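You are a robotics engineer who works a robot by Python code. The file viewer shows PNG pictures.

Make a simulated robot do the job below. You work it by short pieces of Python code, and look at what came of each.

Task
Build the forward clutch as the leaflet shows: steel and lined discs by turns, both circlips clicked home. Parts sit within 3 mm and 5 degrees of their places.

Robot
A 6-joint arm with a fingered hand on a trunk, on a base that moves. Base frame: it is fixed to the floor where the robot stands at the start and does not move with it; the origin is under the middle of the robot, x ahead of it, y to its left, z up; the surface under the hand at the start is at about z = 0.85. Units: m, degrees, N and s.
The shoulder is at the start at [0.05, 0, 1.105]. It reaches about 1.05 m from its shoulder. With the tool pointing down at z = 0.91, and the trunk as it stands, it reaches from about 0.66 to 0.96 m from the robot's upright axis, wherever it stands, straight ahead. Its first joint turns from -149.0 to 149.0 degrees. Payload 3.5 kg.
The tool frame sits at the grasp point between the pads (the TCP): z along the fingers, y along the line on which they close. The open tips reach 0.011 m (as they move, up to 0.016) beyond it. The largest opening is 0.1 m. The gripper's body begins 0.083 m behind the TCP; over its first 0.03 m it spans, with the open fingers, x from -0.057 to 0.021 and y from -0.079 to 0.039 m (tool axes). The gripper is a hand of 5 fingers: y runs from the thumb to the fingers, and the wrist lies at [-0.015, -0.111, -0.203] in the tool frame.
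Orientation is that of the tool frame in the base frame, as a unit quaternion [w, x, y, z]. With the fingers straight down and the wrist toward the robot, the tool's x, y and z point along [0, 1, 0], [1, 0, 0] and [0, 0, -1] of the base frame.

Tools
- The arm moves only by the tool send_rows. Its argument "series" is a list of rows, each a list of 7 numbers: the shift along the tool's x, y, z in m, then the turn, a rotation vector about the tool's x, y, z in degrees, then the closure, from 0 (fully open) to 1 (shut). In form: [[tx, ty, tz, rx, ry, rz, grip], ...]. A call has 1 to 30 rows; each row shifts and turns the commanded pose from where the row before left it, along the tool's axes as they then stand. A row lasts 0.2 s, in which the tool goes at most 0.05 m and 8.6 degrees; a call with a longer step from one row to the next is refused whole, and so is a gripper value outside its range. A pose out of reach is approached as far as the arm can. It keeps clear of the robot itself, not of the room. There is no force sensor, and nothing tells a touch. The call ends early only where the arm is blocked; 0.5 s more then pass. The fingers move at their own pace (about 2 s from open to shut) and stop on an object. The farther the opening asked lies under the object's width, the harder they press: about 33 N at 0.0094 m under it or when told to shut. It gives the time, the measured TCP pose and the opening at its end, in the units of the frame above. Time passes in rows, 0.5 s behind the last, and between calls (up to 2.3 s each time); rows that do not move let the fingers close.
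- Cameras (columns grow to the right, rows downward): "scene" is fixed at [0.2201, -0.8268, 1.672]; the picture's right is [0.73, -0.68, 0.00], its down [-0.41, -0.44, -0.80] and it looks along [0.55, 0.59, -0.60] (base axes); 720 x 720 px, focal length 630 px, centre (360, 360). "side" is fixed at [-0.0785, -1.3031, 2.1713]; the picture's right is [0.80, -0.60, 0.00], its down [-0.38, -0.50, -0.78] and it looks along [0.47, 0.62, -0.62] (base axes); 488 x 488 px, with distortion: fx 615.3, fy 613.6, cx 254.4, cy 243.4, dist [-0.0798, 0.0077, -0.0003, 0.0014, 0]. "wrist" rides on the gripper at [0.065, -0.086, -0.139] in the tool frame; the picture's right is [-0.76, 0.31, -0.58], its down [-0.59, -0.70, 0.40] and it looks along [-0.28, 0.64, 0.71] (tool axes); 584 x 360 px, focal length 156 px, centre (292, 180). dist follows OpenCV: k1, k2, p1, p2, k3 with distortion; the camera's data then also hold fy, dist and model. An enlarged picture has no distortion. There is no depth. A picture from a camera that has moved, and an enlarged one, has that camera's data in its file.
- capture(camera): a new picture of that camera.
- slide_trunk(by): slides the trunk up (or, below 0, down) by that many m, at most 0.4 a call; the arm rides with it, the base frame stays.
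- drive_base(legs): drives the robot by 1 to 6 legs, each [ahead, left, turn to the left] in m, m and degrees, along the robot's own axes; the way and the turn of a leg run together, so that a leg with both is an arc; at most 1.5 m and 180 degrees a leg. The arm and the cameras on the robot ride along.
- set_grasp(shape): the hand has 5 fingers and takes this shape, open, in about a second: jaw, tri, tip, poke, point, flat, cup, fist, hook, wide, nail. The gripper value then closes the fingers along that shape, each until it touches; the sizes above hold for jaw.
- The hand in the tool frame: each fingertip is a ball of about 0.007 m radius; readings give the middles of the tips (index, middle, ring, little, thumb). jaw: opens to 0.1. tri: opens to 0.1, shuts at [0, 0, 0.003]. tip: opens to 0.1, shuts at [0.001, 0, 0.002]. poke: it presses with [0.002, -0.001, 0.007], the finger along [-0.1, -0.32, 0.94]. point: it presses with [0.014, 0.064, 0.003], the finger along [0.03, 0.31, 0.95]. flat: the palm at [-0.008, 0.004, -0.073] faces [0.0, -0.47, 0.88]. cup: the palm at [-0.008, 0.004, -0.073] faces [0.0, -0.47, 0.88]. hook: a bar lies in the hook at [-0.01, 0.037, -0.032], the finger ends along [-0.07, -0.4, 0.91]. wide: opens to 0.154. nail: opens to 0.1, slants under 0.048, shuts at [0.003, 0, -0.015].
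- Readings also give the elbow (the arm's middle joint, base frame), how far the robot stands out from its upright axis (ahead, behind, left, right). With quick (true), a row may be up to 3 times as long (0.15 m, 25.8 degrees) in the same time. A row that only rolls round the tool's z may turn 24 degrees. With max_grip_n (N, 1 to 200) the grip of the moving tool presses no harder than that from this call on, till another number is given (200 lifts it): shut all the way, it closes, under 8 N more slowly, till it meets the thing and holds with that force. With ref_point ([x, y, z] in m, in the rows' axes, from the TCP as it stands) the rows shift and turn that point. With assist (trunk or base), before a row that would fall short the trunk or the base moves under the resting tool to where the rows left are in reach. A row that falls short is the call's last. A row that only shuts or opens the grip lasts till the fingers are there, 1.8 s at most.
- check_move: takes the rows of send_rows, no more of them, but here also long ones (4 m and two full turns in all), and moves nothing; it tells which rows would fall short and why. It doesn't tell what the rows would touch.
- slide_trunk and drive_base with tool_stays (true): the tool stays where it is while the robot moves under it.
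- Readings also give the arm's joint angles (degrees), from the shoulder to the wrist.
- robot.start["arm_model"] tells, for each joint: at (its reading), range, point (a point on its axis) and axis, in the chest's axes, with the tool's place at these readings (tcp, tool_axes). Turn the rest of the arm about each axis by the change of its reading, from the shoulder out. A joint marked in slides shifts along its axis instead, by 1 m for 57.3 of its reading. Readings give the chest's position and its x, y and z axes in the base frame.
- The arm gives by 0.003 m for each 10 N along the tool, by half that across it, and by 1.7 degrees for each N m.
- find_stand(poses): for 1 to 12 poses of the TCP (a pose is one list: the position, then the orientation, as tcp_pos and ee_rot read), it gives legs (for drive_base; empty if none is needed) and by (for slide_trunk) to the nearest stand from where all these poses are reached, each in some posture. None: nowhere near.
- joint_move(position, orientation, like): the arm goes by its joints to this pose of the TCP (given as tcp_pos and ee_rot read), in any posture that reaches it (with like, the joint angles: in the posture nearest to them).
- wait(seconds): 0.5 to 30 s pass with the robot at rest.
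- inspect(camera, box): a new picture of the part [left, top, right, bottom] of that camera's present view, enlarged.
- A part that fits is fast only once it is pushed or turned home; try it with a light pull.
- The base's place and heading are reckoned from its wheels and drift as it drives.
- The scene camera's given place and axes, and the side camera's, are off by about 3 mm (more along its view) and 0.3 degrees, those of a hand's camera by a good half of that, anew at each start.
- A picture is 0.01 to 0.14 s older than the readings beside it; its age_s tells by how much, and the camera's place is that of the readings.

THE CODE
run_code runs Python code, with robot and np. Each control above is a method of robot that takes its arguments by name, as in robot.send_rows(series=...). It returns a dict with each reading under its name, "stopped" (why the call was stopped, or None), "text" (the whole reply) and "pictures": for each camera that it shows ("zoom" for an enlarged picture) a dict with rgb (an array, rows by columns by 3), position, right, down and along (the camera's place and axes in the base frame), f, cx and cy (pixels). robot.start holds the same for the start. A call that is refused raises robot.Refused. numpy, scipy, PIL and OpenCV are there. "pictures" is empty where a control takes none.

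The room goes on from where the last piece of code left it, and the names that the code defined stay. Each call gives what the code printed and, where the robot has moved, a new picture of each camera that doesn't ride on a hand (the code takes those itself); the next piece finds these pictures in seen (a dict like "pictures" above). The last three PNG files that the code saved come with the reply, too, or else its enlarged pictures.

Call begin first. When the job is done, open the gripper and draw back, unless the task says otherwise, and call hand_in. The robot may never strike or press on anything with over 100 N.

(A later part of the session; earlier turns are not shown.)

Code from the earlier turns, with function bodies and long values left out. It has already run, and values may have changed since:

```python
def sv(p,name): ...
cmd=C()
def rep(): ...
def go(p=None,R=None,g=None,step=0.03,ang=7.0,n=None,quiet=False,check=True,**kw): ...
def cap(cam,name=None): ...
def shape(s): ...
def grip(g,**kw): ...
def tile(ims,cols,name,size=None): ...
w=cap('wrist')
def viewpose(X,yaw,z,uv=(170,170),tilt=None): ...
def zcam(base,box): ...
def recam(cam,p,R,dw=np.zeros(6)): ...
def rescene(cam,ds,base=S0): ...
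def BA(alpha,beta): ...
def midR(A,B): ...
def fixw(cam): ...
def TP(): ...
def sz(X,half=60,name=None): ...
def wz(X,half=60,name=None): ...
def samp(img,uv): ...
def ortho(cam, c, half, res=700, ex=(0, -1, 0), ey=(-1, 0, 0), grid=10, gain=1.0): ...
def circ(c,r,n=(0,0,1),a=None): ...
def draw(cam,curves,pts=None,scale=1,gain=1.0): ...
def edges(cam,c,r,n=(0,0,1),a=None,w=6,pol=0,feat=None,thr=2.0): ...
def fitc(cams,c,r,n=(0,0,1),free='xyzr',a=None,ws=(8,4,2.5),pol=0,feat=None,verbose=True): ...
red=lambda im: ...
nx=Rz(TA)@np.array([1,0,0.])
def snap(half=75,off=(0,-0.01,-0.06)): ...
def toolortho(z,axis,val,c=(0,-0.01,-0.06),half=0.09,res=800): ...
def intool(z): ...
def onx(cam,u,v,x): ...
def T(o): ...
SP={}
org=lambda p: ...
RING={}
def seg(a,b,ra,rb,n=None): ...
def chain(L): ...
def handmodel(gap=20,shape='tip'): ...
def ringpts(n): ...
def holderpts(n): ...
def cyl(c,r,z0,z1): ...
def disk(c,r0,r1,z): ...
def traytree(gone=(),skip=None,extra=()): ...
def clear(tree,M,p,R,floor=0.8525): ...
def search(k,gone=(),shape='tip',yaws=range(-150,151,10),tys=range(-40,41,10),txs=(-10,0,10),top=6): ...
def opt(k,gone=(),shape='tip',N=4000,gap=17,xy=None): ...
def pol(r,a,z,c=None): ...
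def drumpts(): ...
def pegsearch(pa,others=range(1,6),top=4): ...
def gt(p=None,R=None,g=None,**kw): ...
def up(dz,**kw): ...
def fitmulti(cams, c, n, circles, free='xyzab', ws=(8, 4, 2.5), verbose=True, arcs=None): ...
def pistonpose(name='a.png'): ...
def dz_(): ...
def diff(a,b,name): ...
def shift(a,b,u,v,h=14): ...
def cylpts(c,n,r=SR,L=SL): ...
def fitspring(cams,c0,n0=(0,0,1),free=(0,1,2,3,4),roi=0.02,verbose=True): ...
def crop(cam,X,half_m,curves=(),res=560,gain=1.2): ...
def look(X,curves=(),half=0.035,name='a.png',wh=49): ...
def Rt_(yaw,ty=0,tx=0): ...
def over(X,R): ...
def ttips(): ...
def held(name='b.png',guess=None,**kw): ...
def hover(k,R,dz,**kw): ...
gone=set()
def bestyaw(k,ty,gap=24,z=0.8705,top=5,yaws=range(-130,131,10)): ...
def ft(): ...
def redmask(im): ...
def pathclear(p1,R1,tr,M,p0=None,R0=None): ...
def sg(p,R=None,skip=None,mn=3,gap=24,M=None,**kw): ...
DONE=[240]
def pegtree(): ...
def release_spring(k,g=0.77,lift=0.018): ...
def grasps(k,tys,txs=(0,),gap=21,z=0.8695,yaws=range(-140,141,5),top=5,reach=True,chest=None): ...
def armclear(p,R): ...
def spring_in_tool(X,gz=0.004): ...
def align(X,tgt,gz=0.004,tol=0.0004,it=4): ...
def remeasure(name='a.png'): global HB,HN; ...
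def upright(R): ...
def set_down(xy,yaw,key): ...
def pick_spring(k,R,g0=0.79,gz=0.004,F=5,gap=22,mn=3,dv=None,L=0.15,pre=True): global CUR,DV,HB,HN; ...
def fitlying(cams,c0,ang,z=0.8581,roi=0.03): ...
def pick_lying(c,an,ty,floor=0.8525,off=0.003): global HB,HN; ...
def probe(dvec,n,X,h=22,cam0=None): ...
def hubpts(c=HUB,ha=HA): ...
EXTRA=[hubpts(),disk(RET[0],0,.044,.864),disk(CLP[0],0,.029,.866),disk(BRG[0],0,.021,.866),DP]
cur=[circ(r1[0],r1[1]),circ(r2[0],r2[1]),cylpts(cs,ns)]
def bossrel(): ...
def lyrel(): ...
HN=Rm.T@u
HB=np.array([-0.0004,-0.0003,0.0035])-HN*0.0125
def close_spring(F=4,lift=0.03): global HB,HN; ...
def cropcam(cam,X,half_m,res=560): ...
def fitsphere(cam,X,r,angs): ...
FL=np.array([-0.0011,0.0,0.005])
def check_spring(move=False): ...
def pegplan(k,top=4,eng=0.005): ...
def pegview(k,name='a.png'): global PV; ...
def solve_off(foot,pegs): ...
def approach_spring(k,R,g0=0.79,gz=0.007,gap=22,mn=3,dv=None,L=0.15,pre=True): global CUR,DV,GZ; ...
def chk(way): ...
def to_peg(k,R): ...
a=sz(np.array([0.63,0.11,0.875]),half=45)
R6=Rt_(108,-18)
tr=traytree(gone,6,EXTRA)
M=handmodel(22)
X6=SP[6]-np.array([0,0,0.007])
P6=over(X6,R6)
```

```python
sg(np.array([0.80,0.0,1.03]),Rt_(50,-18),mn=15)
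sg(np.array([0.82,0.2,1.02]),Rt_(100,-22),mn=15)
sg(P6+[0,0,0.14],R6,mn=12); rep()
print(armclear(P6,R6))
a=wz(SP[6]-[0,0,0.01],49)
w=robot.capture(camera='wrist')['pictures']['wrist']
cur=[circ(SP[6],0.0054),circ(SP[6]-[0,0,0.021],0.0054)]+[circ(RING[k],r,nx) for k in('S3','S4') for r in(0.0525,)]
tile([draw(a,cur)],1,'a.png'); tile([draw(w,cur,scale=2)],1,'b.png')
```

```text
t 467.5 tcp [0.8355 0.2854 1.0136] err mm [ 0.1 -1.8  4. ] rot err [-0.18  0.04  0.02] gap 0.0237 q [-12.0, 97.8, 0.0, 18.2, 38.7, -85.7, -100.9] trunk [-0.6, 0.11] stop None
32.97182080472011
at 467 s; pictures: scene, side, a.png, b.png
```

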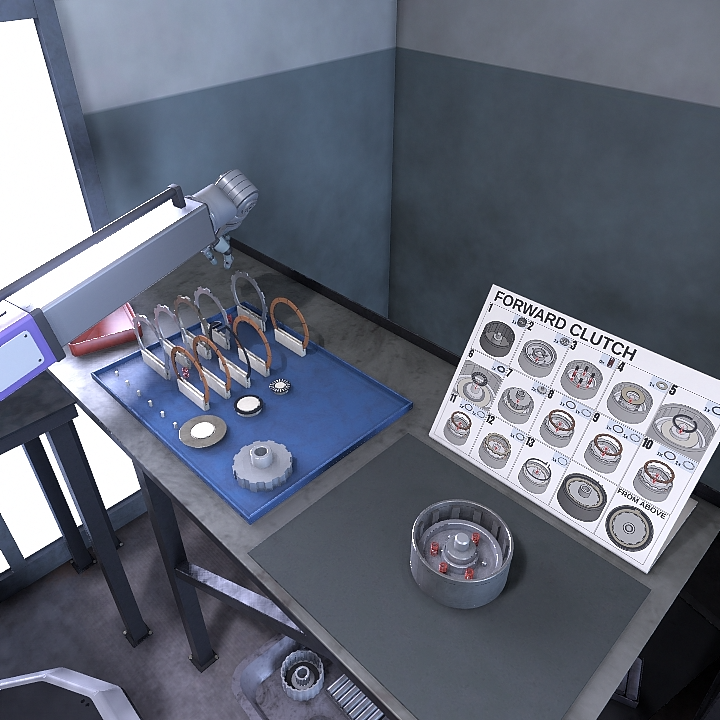

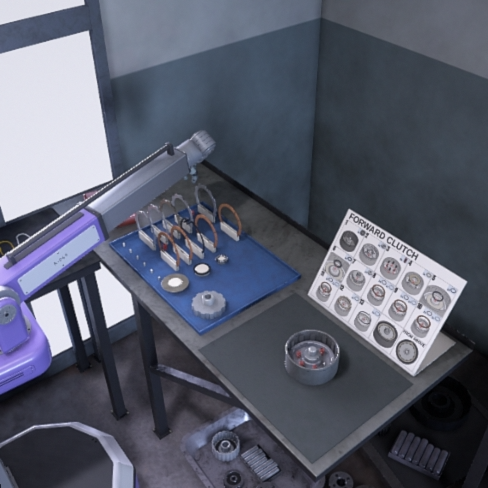

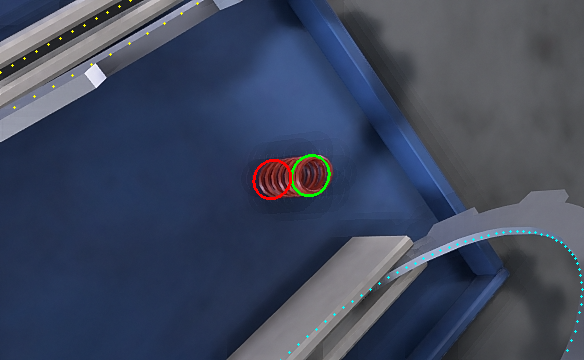

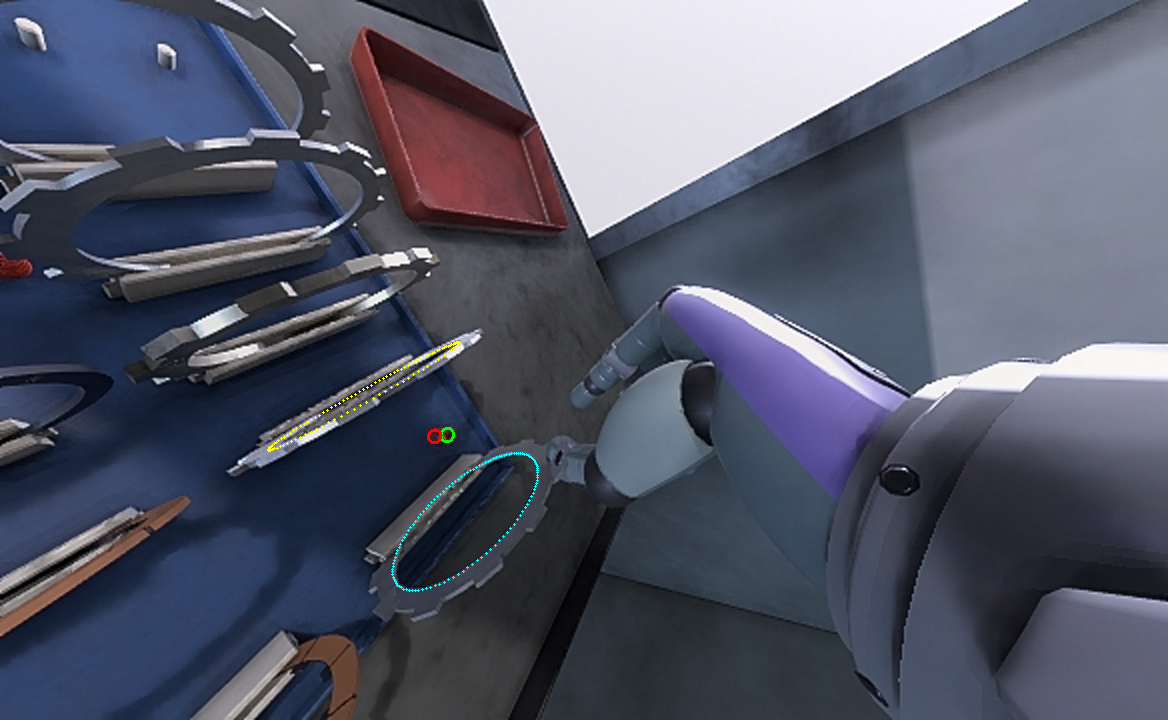

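```python
sg(P6+[-0.004,0,0.08],R6,mn=5,skip=6,step=0.015,gap=22); rep()
sg(P6+[-0.004,0,0.045],R6,mn=4,skip=6,step=0.01,gap=22); rep()
a=sz(np.array([0.84,0.28,0.94]),half=55); 
r=robot.inspect(camera='side',box=[165,165,245,245])['pictures']['zoom']
w=robot.capture(camera='wrist')['pictures']['wrist']
tile([a['rgb'],r['rgb']],2,'a.png',size=700); tile([draw(w,cur,scale=2)],1,'b.png')
```

```text
t 468.8 tcp [0.8325 0.2855 0.9539] err mm [ 1.1 -1.7  4.3] rot err [ 0.06  0.08 -0.05] gap 0.0237 q [-12.0, 93.5, 0.0, 17.6, 39.1, -82.2, -103.7] trunk [-0.6, 0.11] stop None
t 470.0 tcp [0.8321 0.2857 0.9176] err mm [ 0.7 -1.5  3. ] rot err [-0.07  0.06  0.04] gap 0.0237 q [-12.0, 90.9, 0.0, 17.6, 39.4, -80.2, -105.3] trunk [-0.6, 0.11] stop None
at 470 s; pictures: scene, side, a.png, b.png
```

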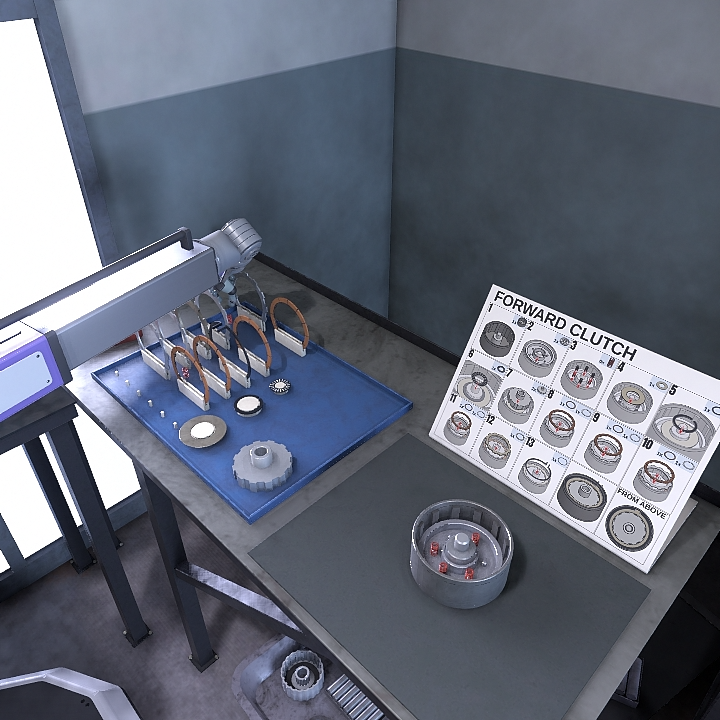

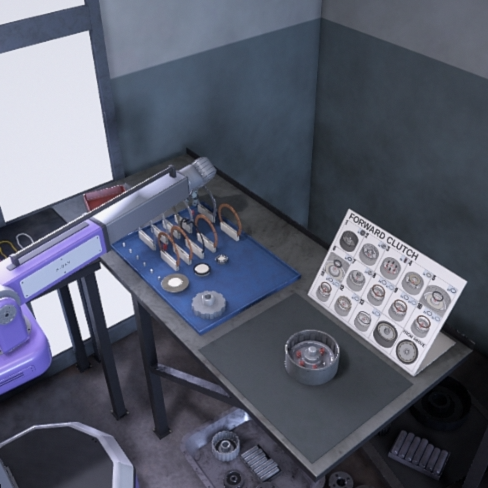

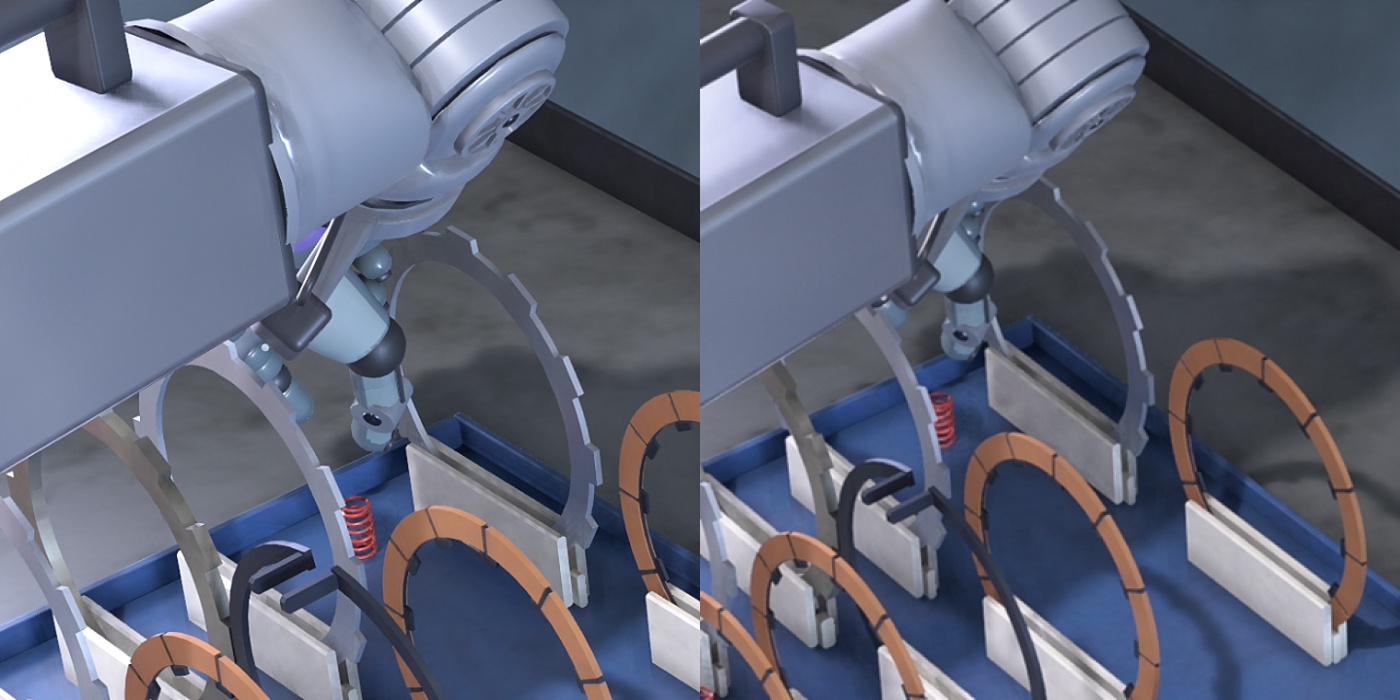

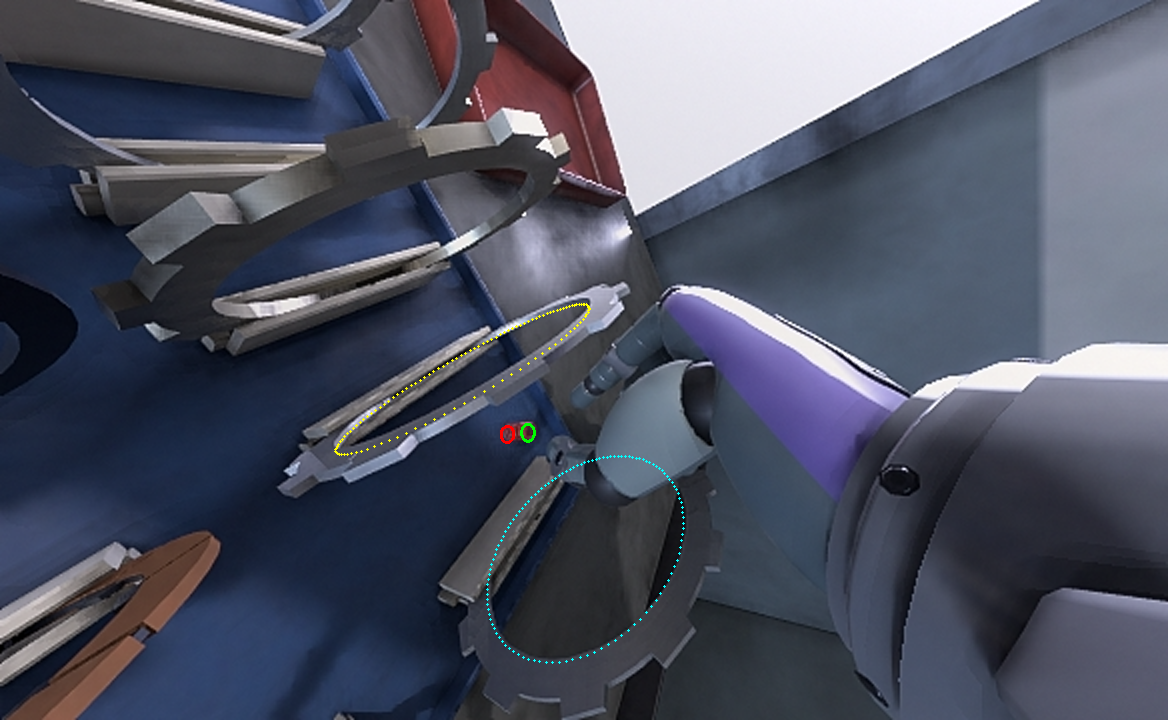

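```python
approach_spring(6,R6,dv=(0,0,1.),mn=2,L=0.045,pre=False)
```

```text
arm clearance 33.0
t 471.0 tcp [0.8352 0.2854 0.8983] err mm [-0.2 -1.8  4.7] rot err [-0.07  0.06  0.04] gap 0.0237 q [-11.9, 89.5, 0.0, 17.7, 39.6, -79.1, -106.3] trunk [-0.6, 0.11] stop None
early [-0.9  1.5  1.4]
t 472.4 tcp [0.8347 0.2856 0.8735] err mm [-0.9 -2.6  3.7] rot err [-0.07  0.06  0.04] gap 0.0237 q [-12.0, 87.7, 0.0, 17.7, 39.8, -77.8, -107.4] trunk [-0.6, 0.11] stop None
spring - finger line (tool) [-2.1  1.2  1.4]
spring - finger line (tool) [0.6 0.6 0. ]
at 473 s; pictures: scene, side, c.png
```

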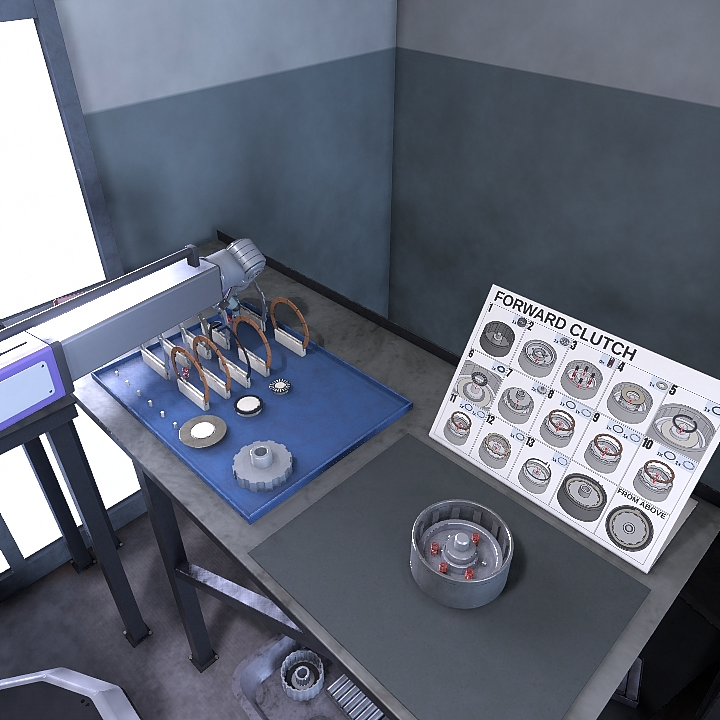

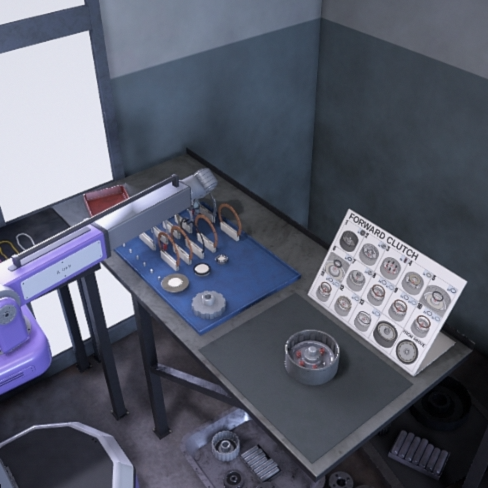

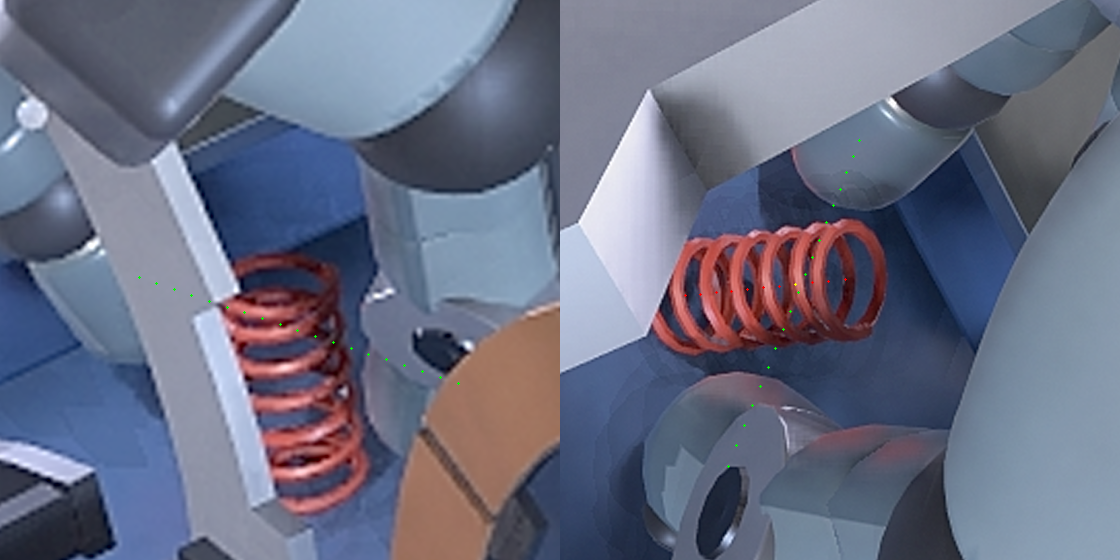

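```python
go(cmd.p+R6@np.array([0.0004,0.0004,0]),n=2,quiet=True)
check_spring()
close_spring(lift=0.03)
print(HB,HN)
```

```text
spring - finger line (tool) [ 0.3 -0.  -0.1]
[[0.8, 13.1, 3.2], [-0.4, -10.9, 0.9]]
[[1.2, 12.1, 3.5], [0.0, -10.3, 1.9]] 0.0118
[[1.2, 12.1, 3.5], [0.0, -10.3, 1.9]] 0.0115
spring c [0.8408 0.2957 0.8893] n [0.115 0.175 0.978] bottom [0.8396 0.2939 0.879 ] cost 5.94 [13, 21]
 in tool: bottom [ 2.1  3.5 22.8] axis [-0.457  0.13  -0.88 ]
[0.0021 0.0035 0.0228] [-0.4573  0.1299 -0.8798]
at 478 s; pictures: scene, side, c.png, b.png, a.png
```

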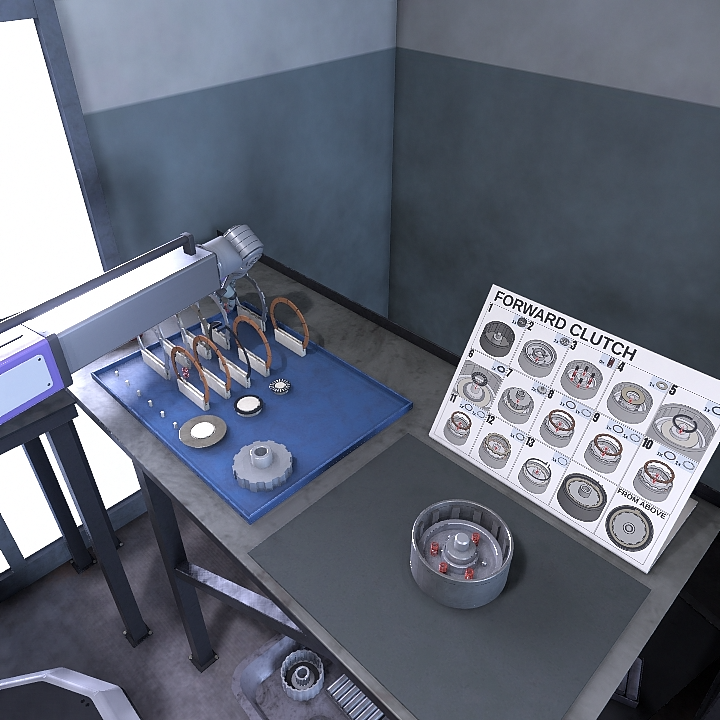

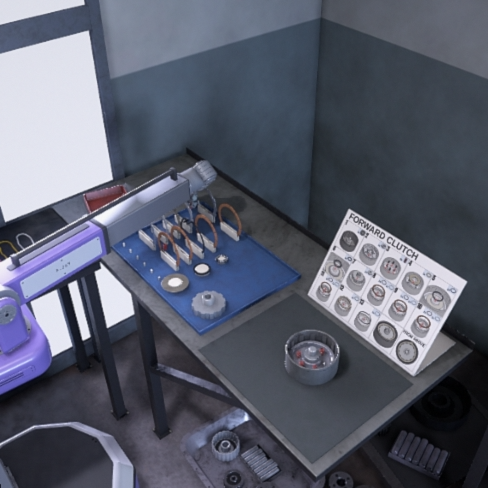

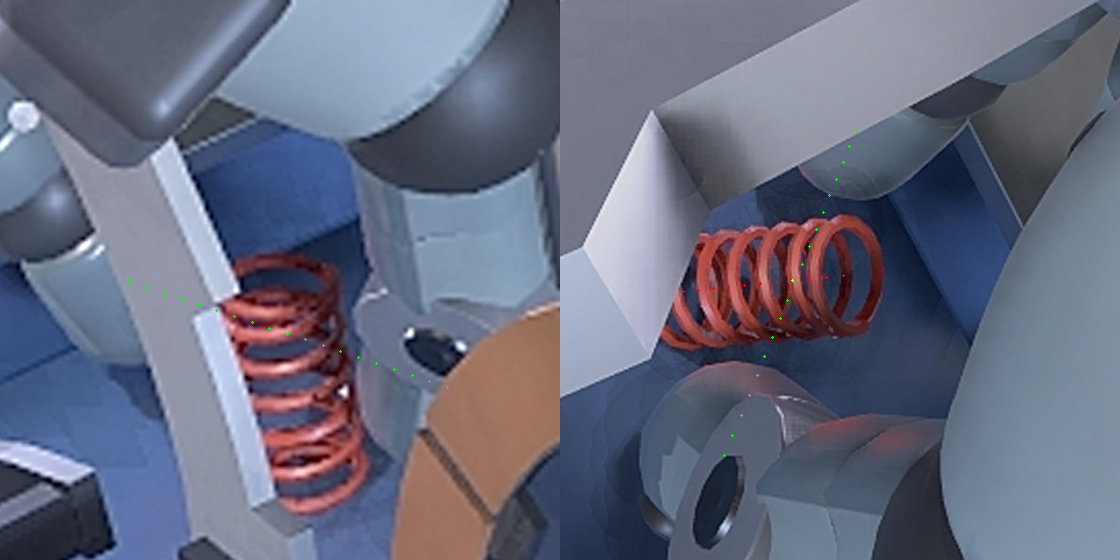

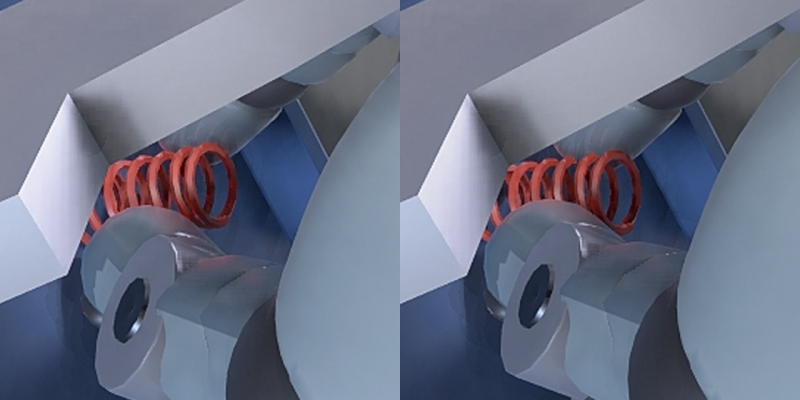

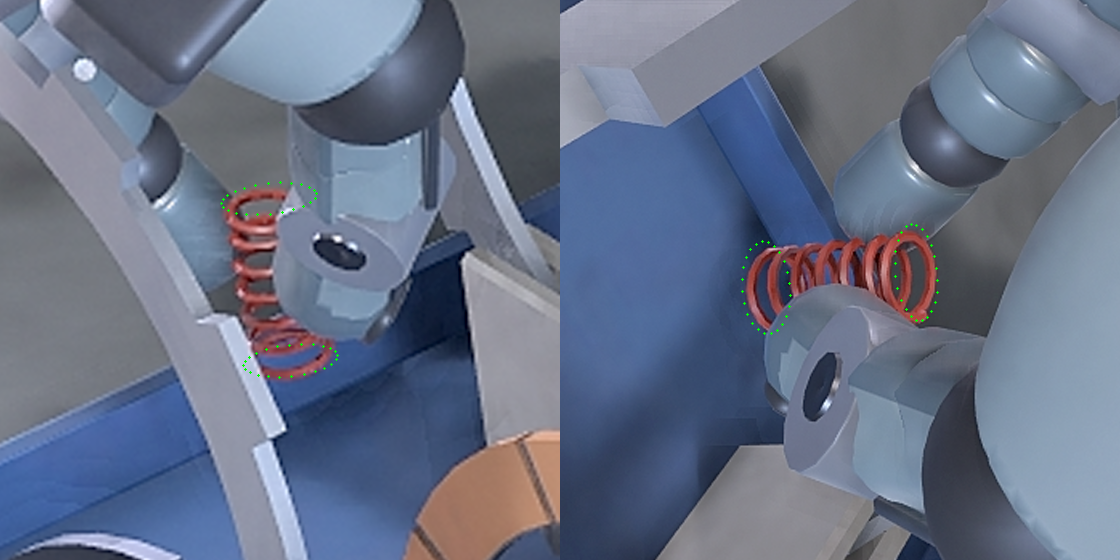

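```python
go(cmd.p+np.array([-0.003,0,0.03]),step=0.008,quiet=True)
go(cmd.p+np.array([0,0,0.095]),step=0.015)
go(np.array([0.82,0.2,1.025]),Rt_(100,-22),step=0.02,quiet=True)
go(np.array([0.80,0.0,1.025]),Rt_(50,-18),step=0.025,quiet=True)
go(np.array([0.78,-0.13,0.93]),Rt_(-20,-18),step=0.02)
remeasure()
print(HB,HN)
```

```text
t 480.8 tcp [0.832  0.287  1.0307] err mm [-1.6 -2.8  6.6] rot err [-0.07  0.06  0.04] gap 0.0171 q [-12.1, 98.9, 0.0, 18.1, 38.7, -86.4, -100.2] trunk [-0.6, 0.11] stop None
t 487.6 tcp [ 0.7792 -0.133   0.9344] err mm [-0.8 -3.   4.4] rot err [ 0.14 -0.08 -0.11] gap 0.0171 q [4.6, 92.5, 0.0, 9.3, -26.8, -61.2, 15.9] trunk [-0.6, 0.11] stop None
spring c [ 0.7801 -0.1354  0.9244] n [ 0.019 -0.028  0.999] bottom [ 0.7799 -0.1351  0.9139] cost 2.83 [20, 22]
 in tool: bottom [ 2.5  1.5 18.4] axis [-0.326  0.028 -0.945]
[0.0025 0.0015 0.0184] [-0.3265  0.0281 -0.9448]
at 488 s; pictures: scene, side, a.png
```

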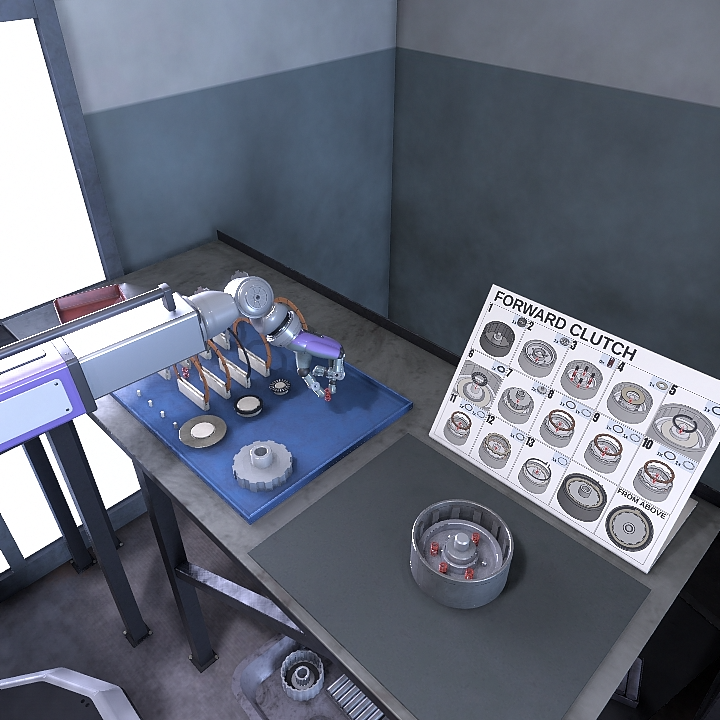

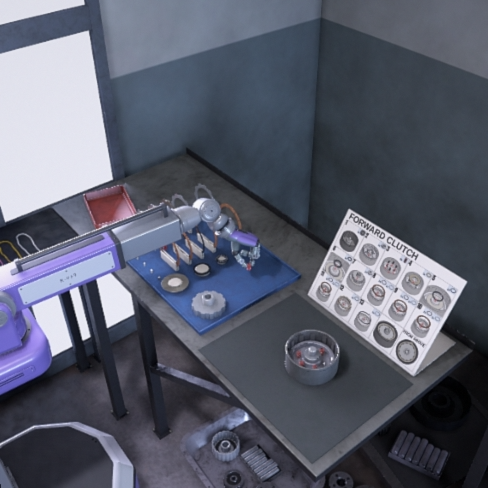

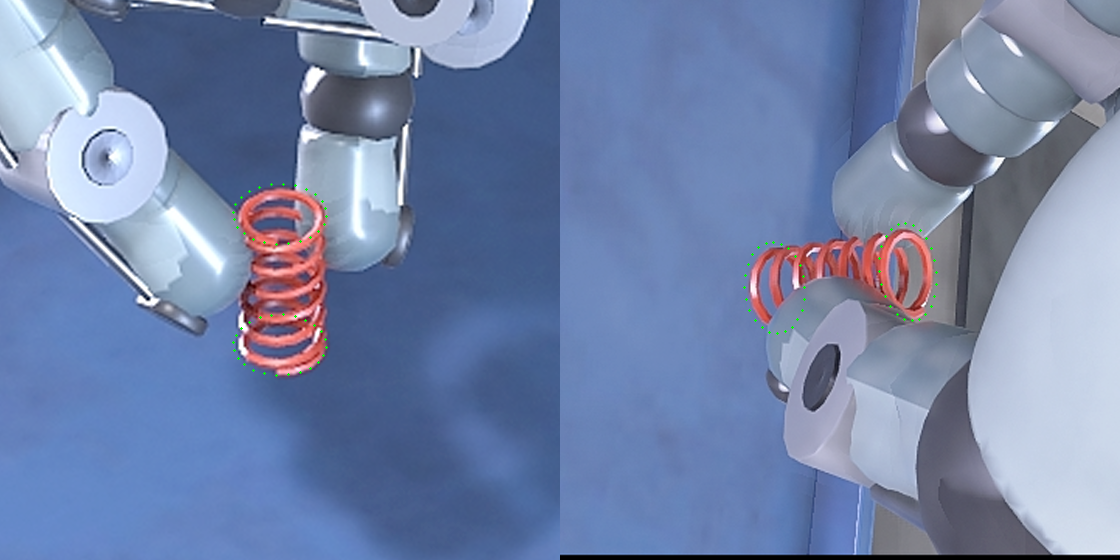

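```python
print(DONE)
print(300); print(pegplan(300,top=6))
print(60); print(pegplan(60,top=4))
```

```text
[240, 0, 180, 120]
300
[(3.2, 32, -15.1, 18.4, -68), (2.9, 32, -17.1, 18.0, -67), (2.6, 32, -19.1, 17.6, -65), (2.4, 28, -15.1, 18.0, -66), (2.0, 28, -17.1, 17.6, -64), (1.8, 36, -17.1, 18.4, -69)]
60
[(0.1, -24, -15.1, 13.5, -49)]
at 488 s; pictures: none, as the robot has not moved
```

```python
R300=Rt_(32,-16.5)
go(np.array([0.76,-0.2,1.0]),Rt_(0,-17),quiet=True)
to_peg(300,R300)
```

```text
by hand pose [-1.3  0.3 18.6] pred foot in scene [341. 369.] pred pegs in wrist {300: [191.0, 369.0]}
t 496.1 tcp [ 0.7356 -0.5376  0.8996] err mm [ 0.8 -1.4  4.2] rot err [ 0.05  0.15 -0.17] gap 0.0171 q [44.6, 89.6, 0.0, 18.2, 34.7, -68.6, -89.0] trunk [-0.6, 0.11] stop None
by hand pose [ 0.3 -0.   5.8] pred foot in scene [341. 369.] pred pegs in wrist {300: [276.0, 359.0]}
at 496 s; pictures: scene, side, b.png, a.png
```

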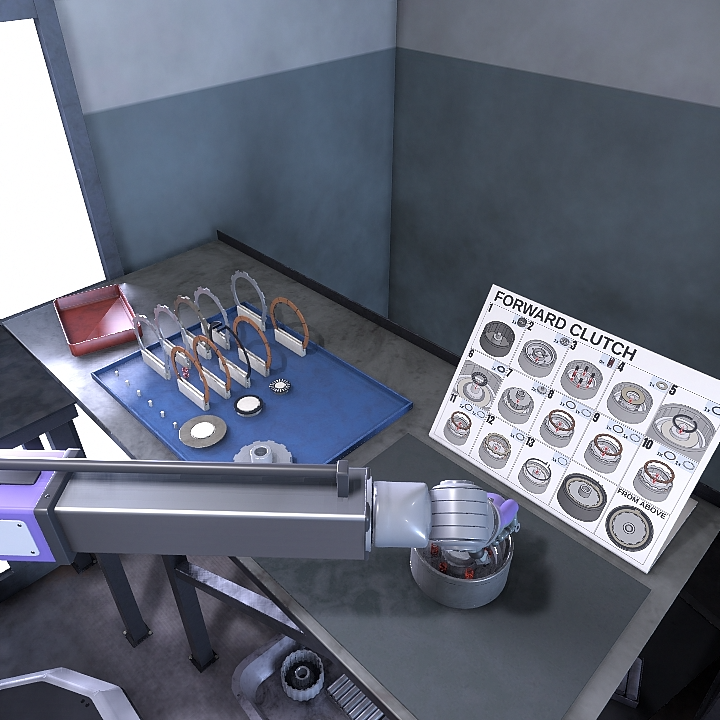

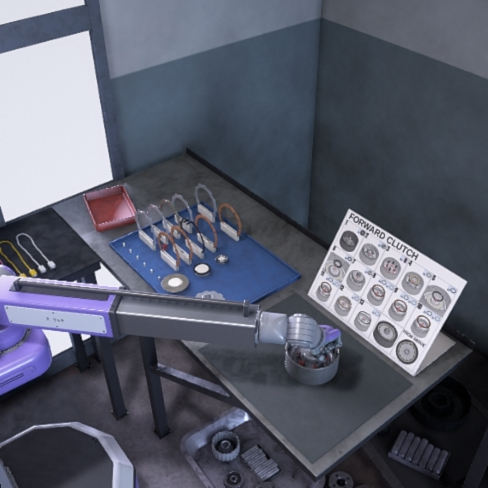

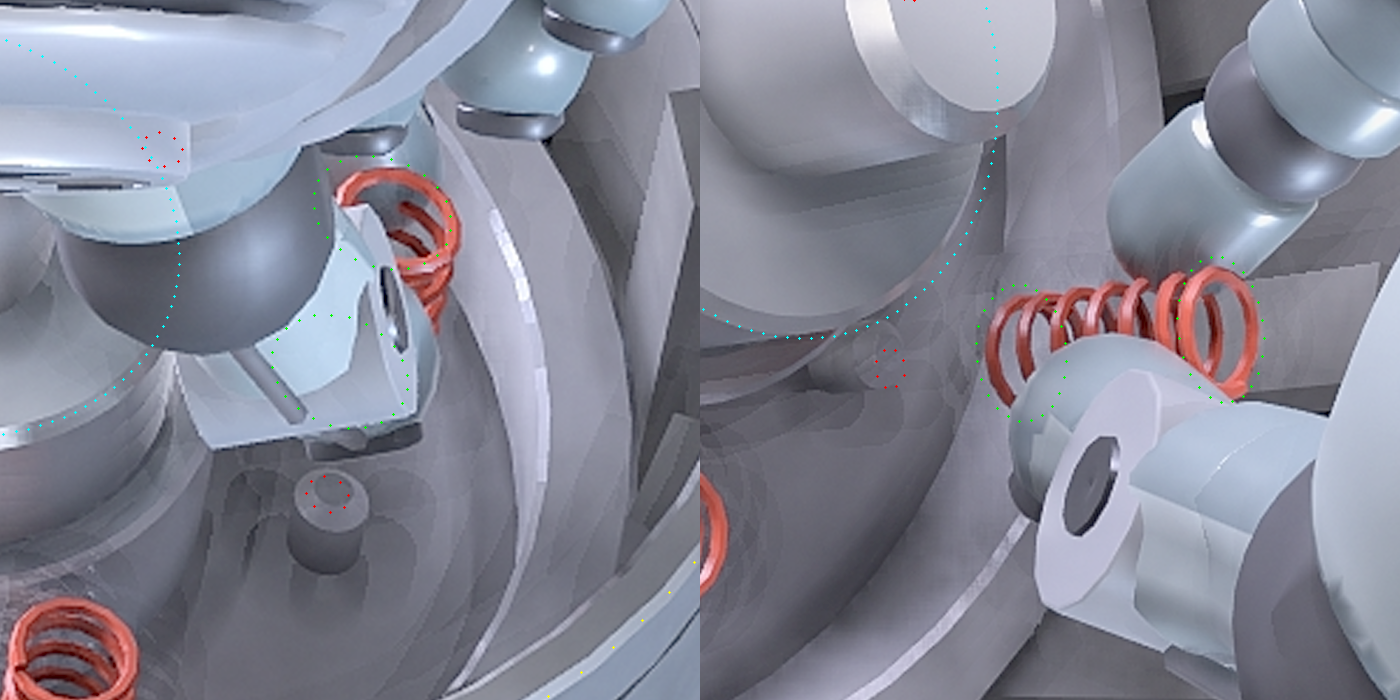

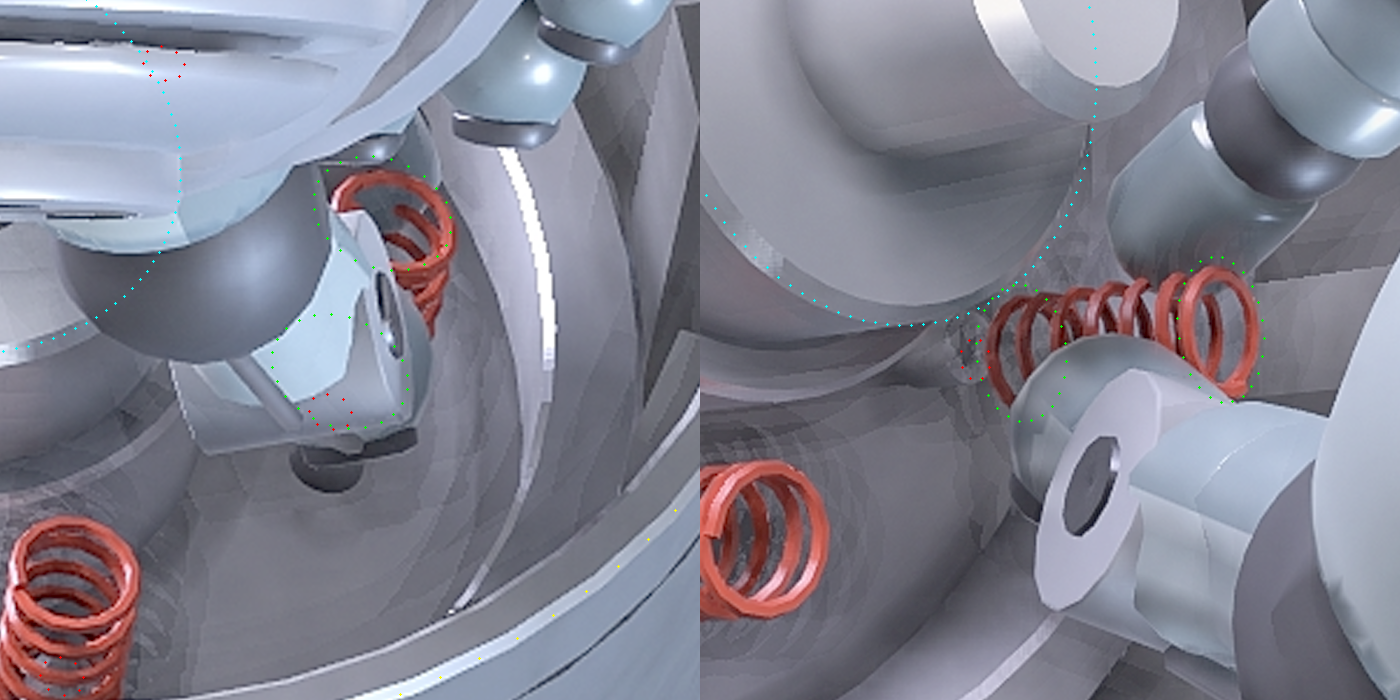

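```python
e=solve_off((349,381),{300:(270,346)})
go(cmd.p+np.array([-e[0],-e[1],-(e[2]-0.001)]),step=0.0015)
pegview(300)
```

```text
hand off [-0.3 -1.2  0.2] foot-peg [-0.1 -1.2  6. ] res [ 0.1 -0.2  0.2 -0.1 -0.1 -0.2  0. ]
t 497.1 tcp [ 0.7344 -0.5377  0.8967] err mm [-0.4 -2.8  6.3] rot err [ 0.05  0.15 -0.17] gap 0.0171 q [44.5, 89.4, 0.0, 18.1, 34.7, -68.3, -89.1] trunk [-0.6, 0.11] stop None
by hand pose [-0.3  0.6  1.8] pred foot in scene [341. 369.] pred pegs in wrist {300: [314.0, 359.0]}
at 497 s; pictures: scene, side, a.png
```

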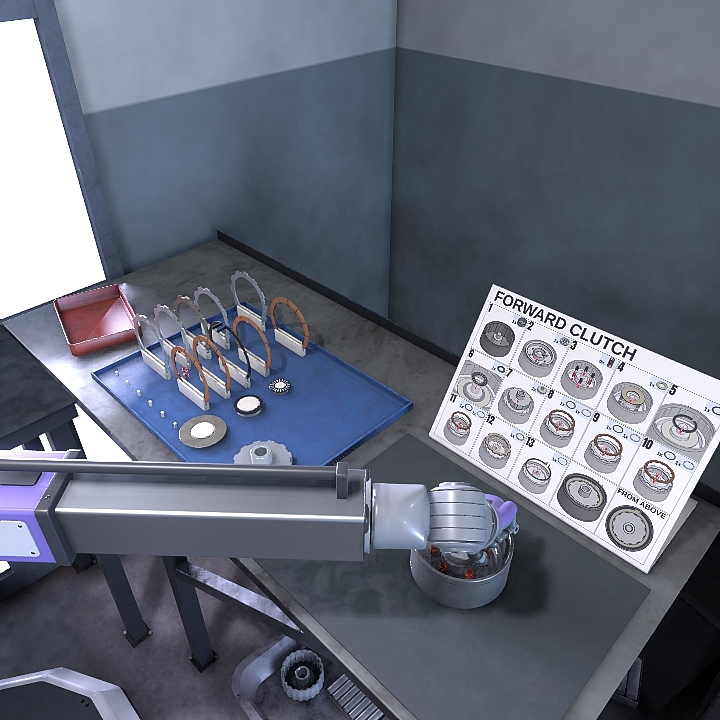

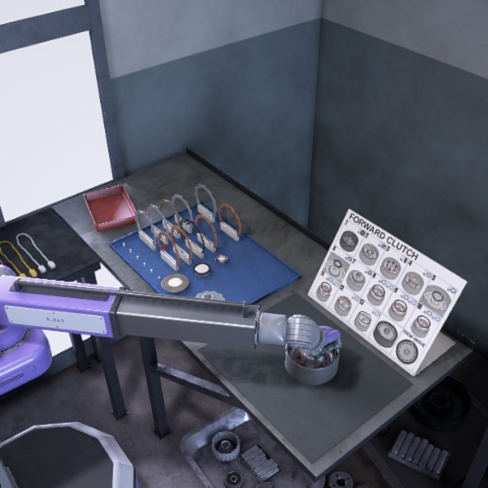

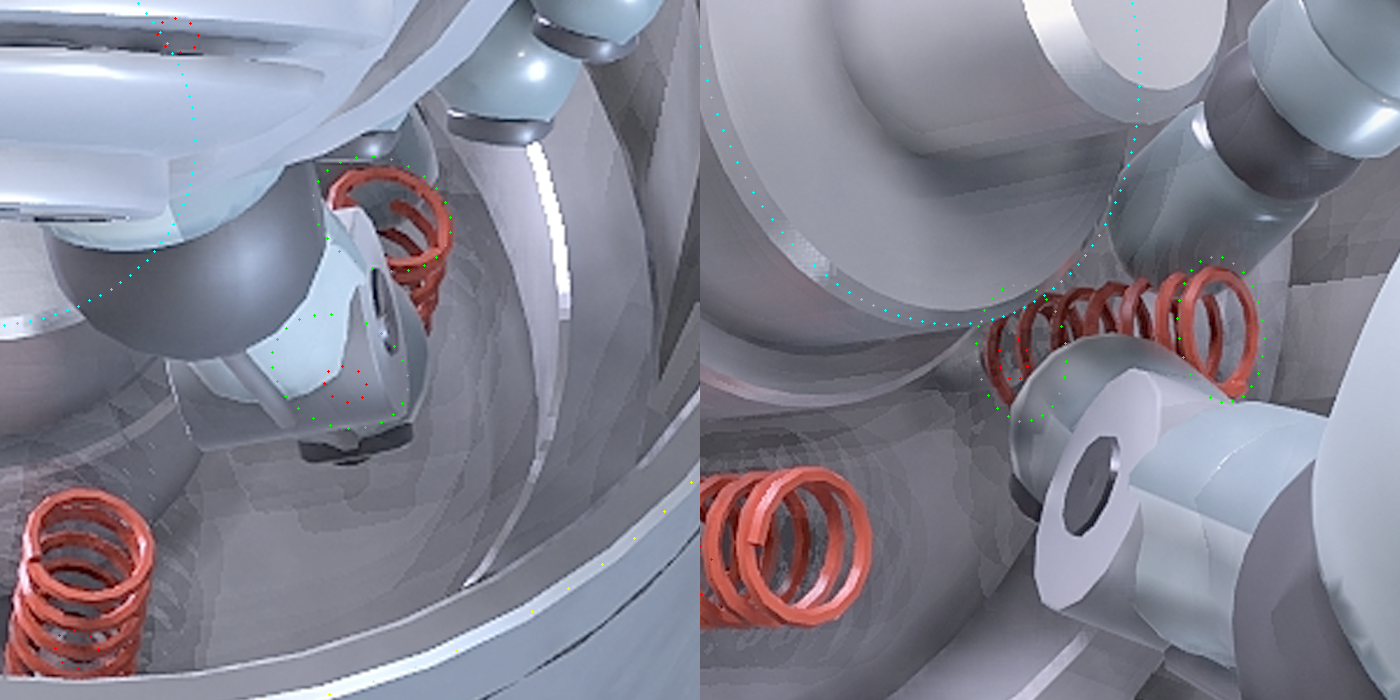

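```python
up(-0.004,step=0.0012)
pegview(300,'b.png')
up(-0.003,step=0.0012)
pegview(300)
```

```text
t 498.2 tcp [ 0.735  -0.5378  0.8909] err mm [ 0.2 -2.9  4.5] rot err [ 0.05  0.15 -0.17] gap 0.0171 q [44.5, 89.0, 0.0, 18.2, 34.8, -68.1, -89.3] trunk [-0.6, 0.11] stop None
by hand pose [ 0.   0.5 -3.1] pred foot in scene [341. 369.] pred pegs in wrist {240: [32.0, 571.0], 300: [352.0, 355.0]}
t 499.2 tcp [ 0.7361 -0.5368  0.8889] err mm [ 1.3 -1.9  5.5] rot err [ 0.05  0.15 -0.17] gap 0.0171 q [44.5, 88.8, 0.0, 18.2, 34.8, -67.9, -89.4] trunk [-0.6, 0.11] stop None
by hand pose [ 0.6  1.  -5.6] pred foot in scene [341. 369.] pred pegs in wrist {240: [51.0, 580.0], 300: [371.0, 360.0]}
at 499 s; pictures: scene, side, b.png, a.png
```

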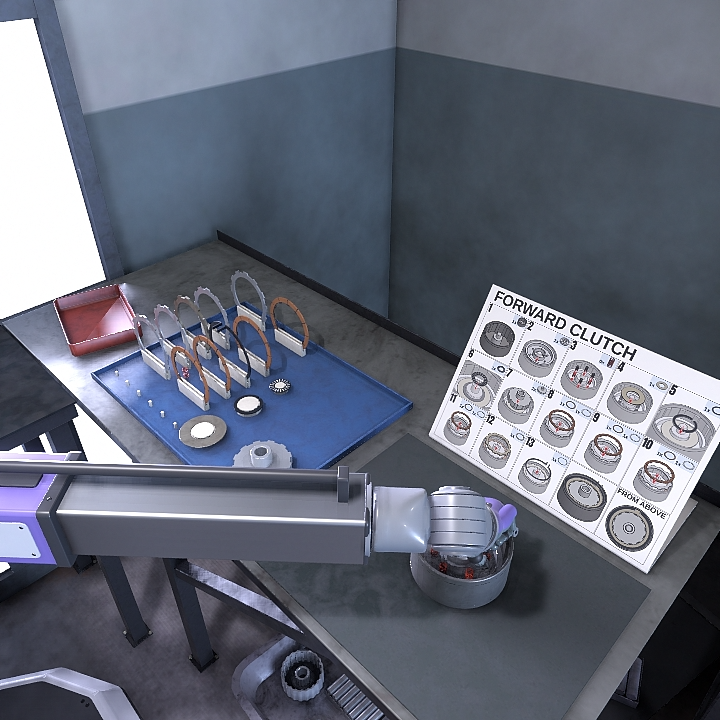

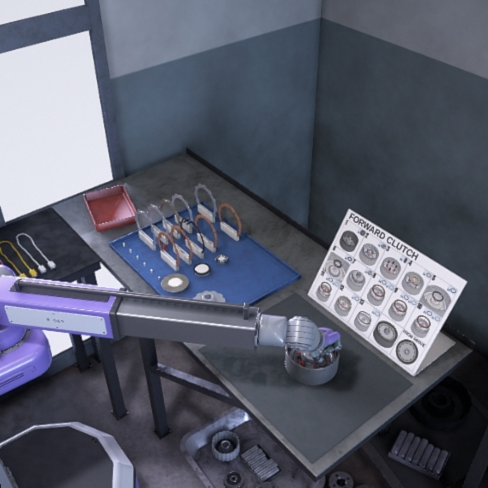

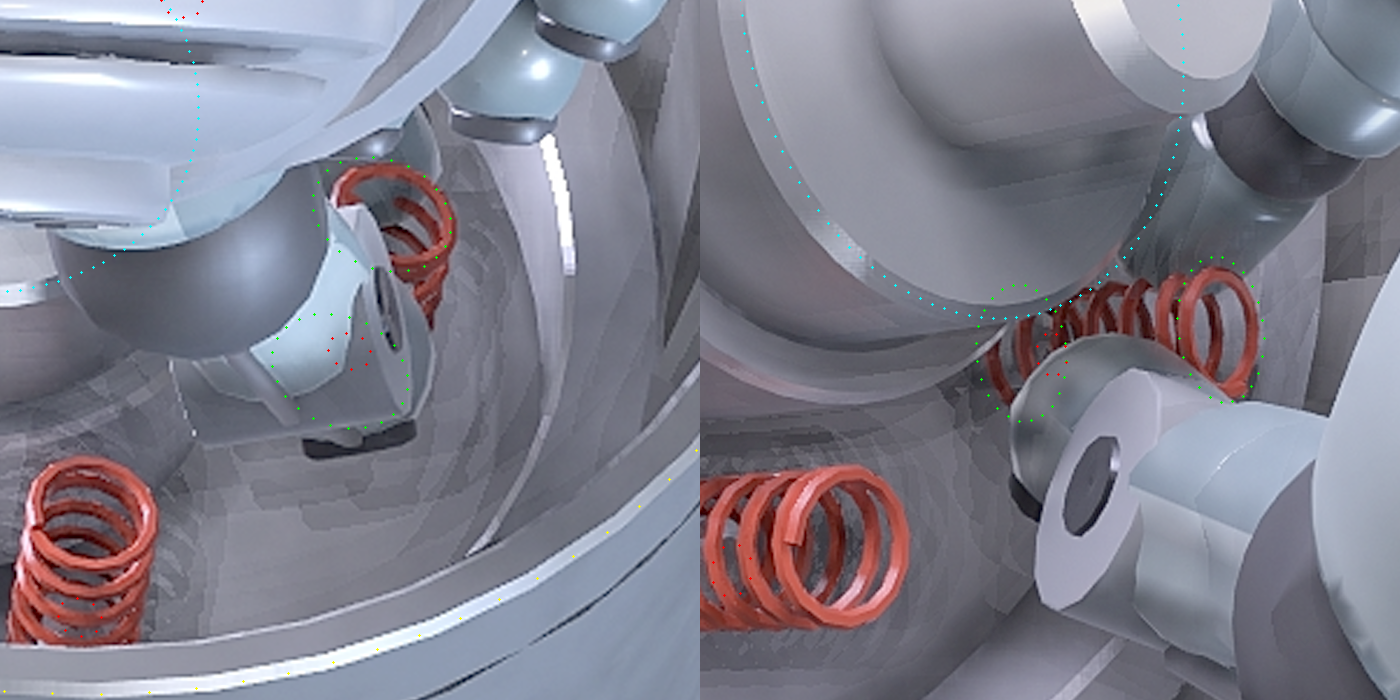

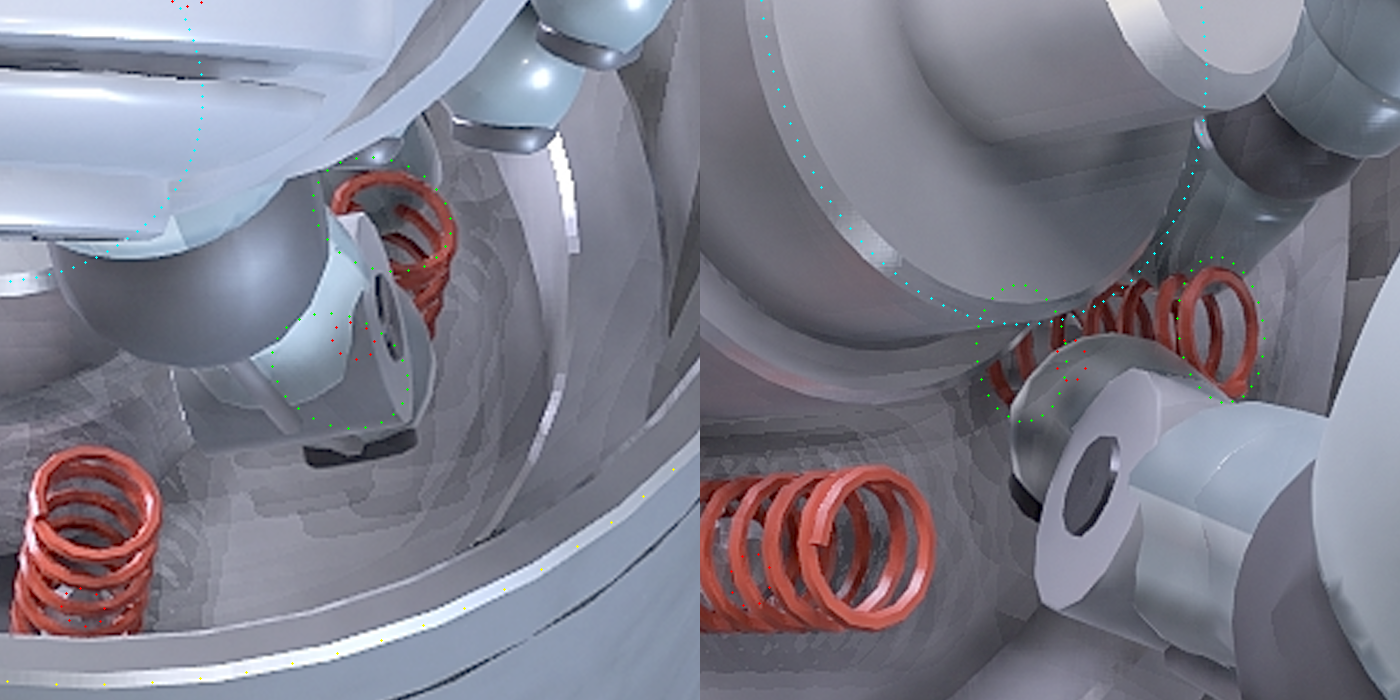

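```python
release_spring(300)
```

```text
[[0.7, 16.0, 3.7], [-0.4, -7.9, 1.5]]
[[-0.3, 17.5, 4.1], [0.5, -18.8, 3.2]]
at 503 s; pictures: scene, side, b.png
```

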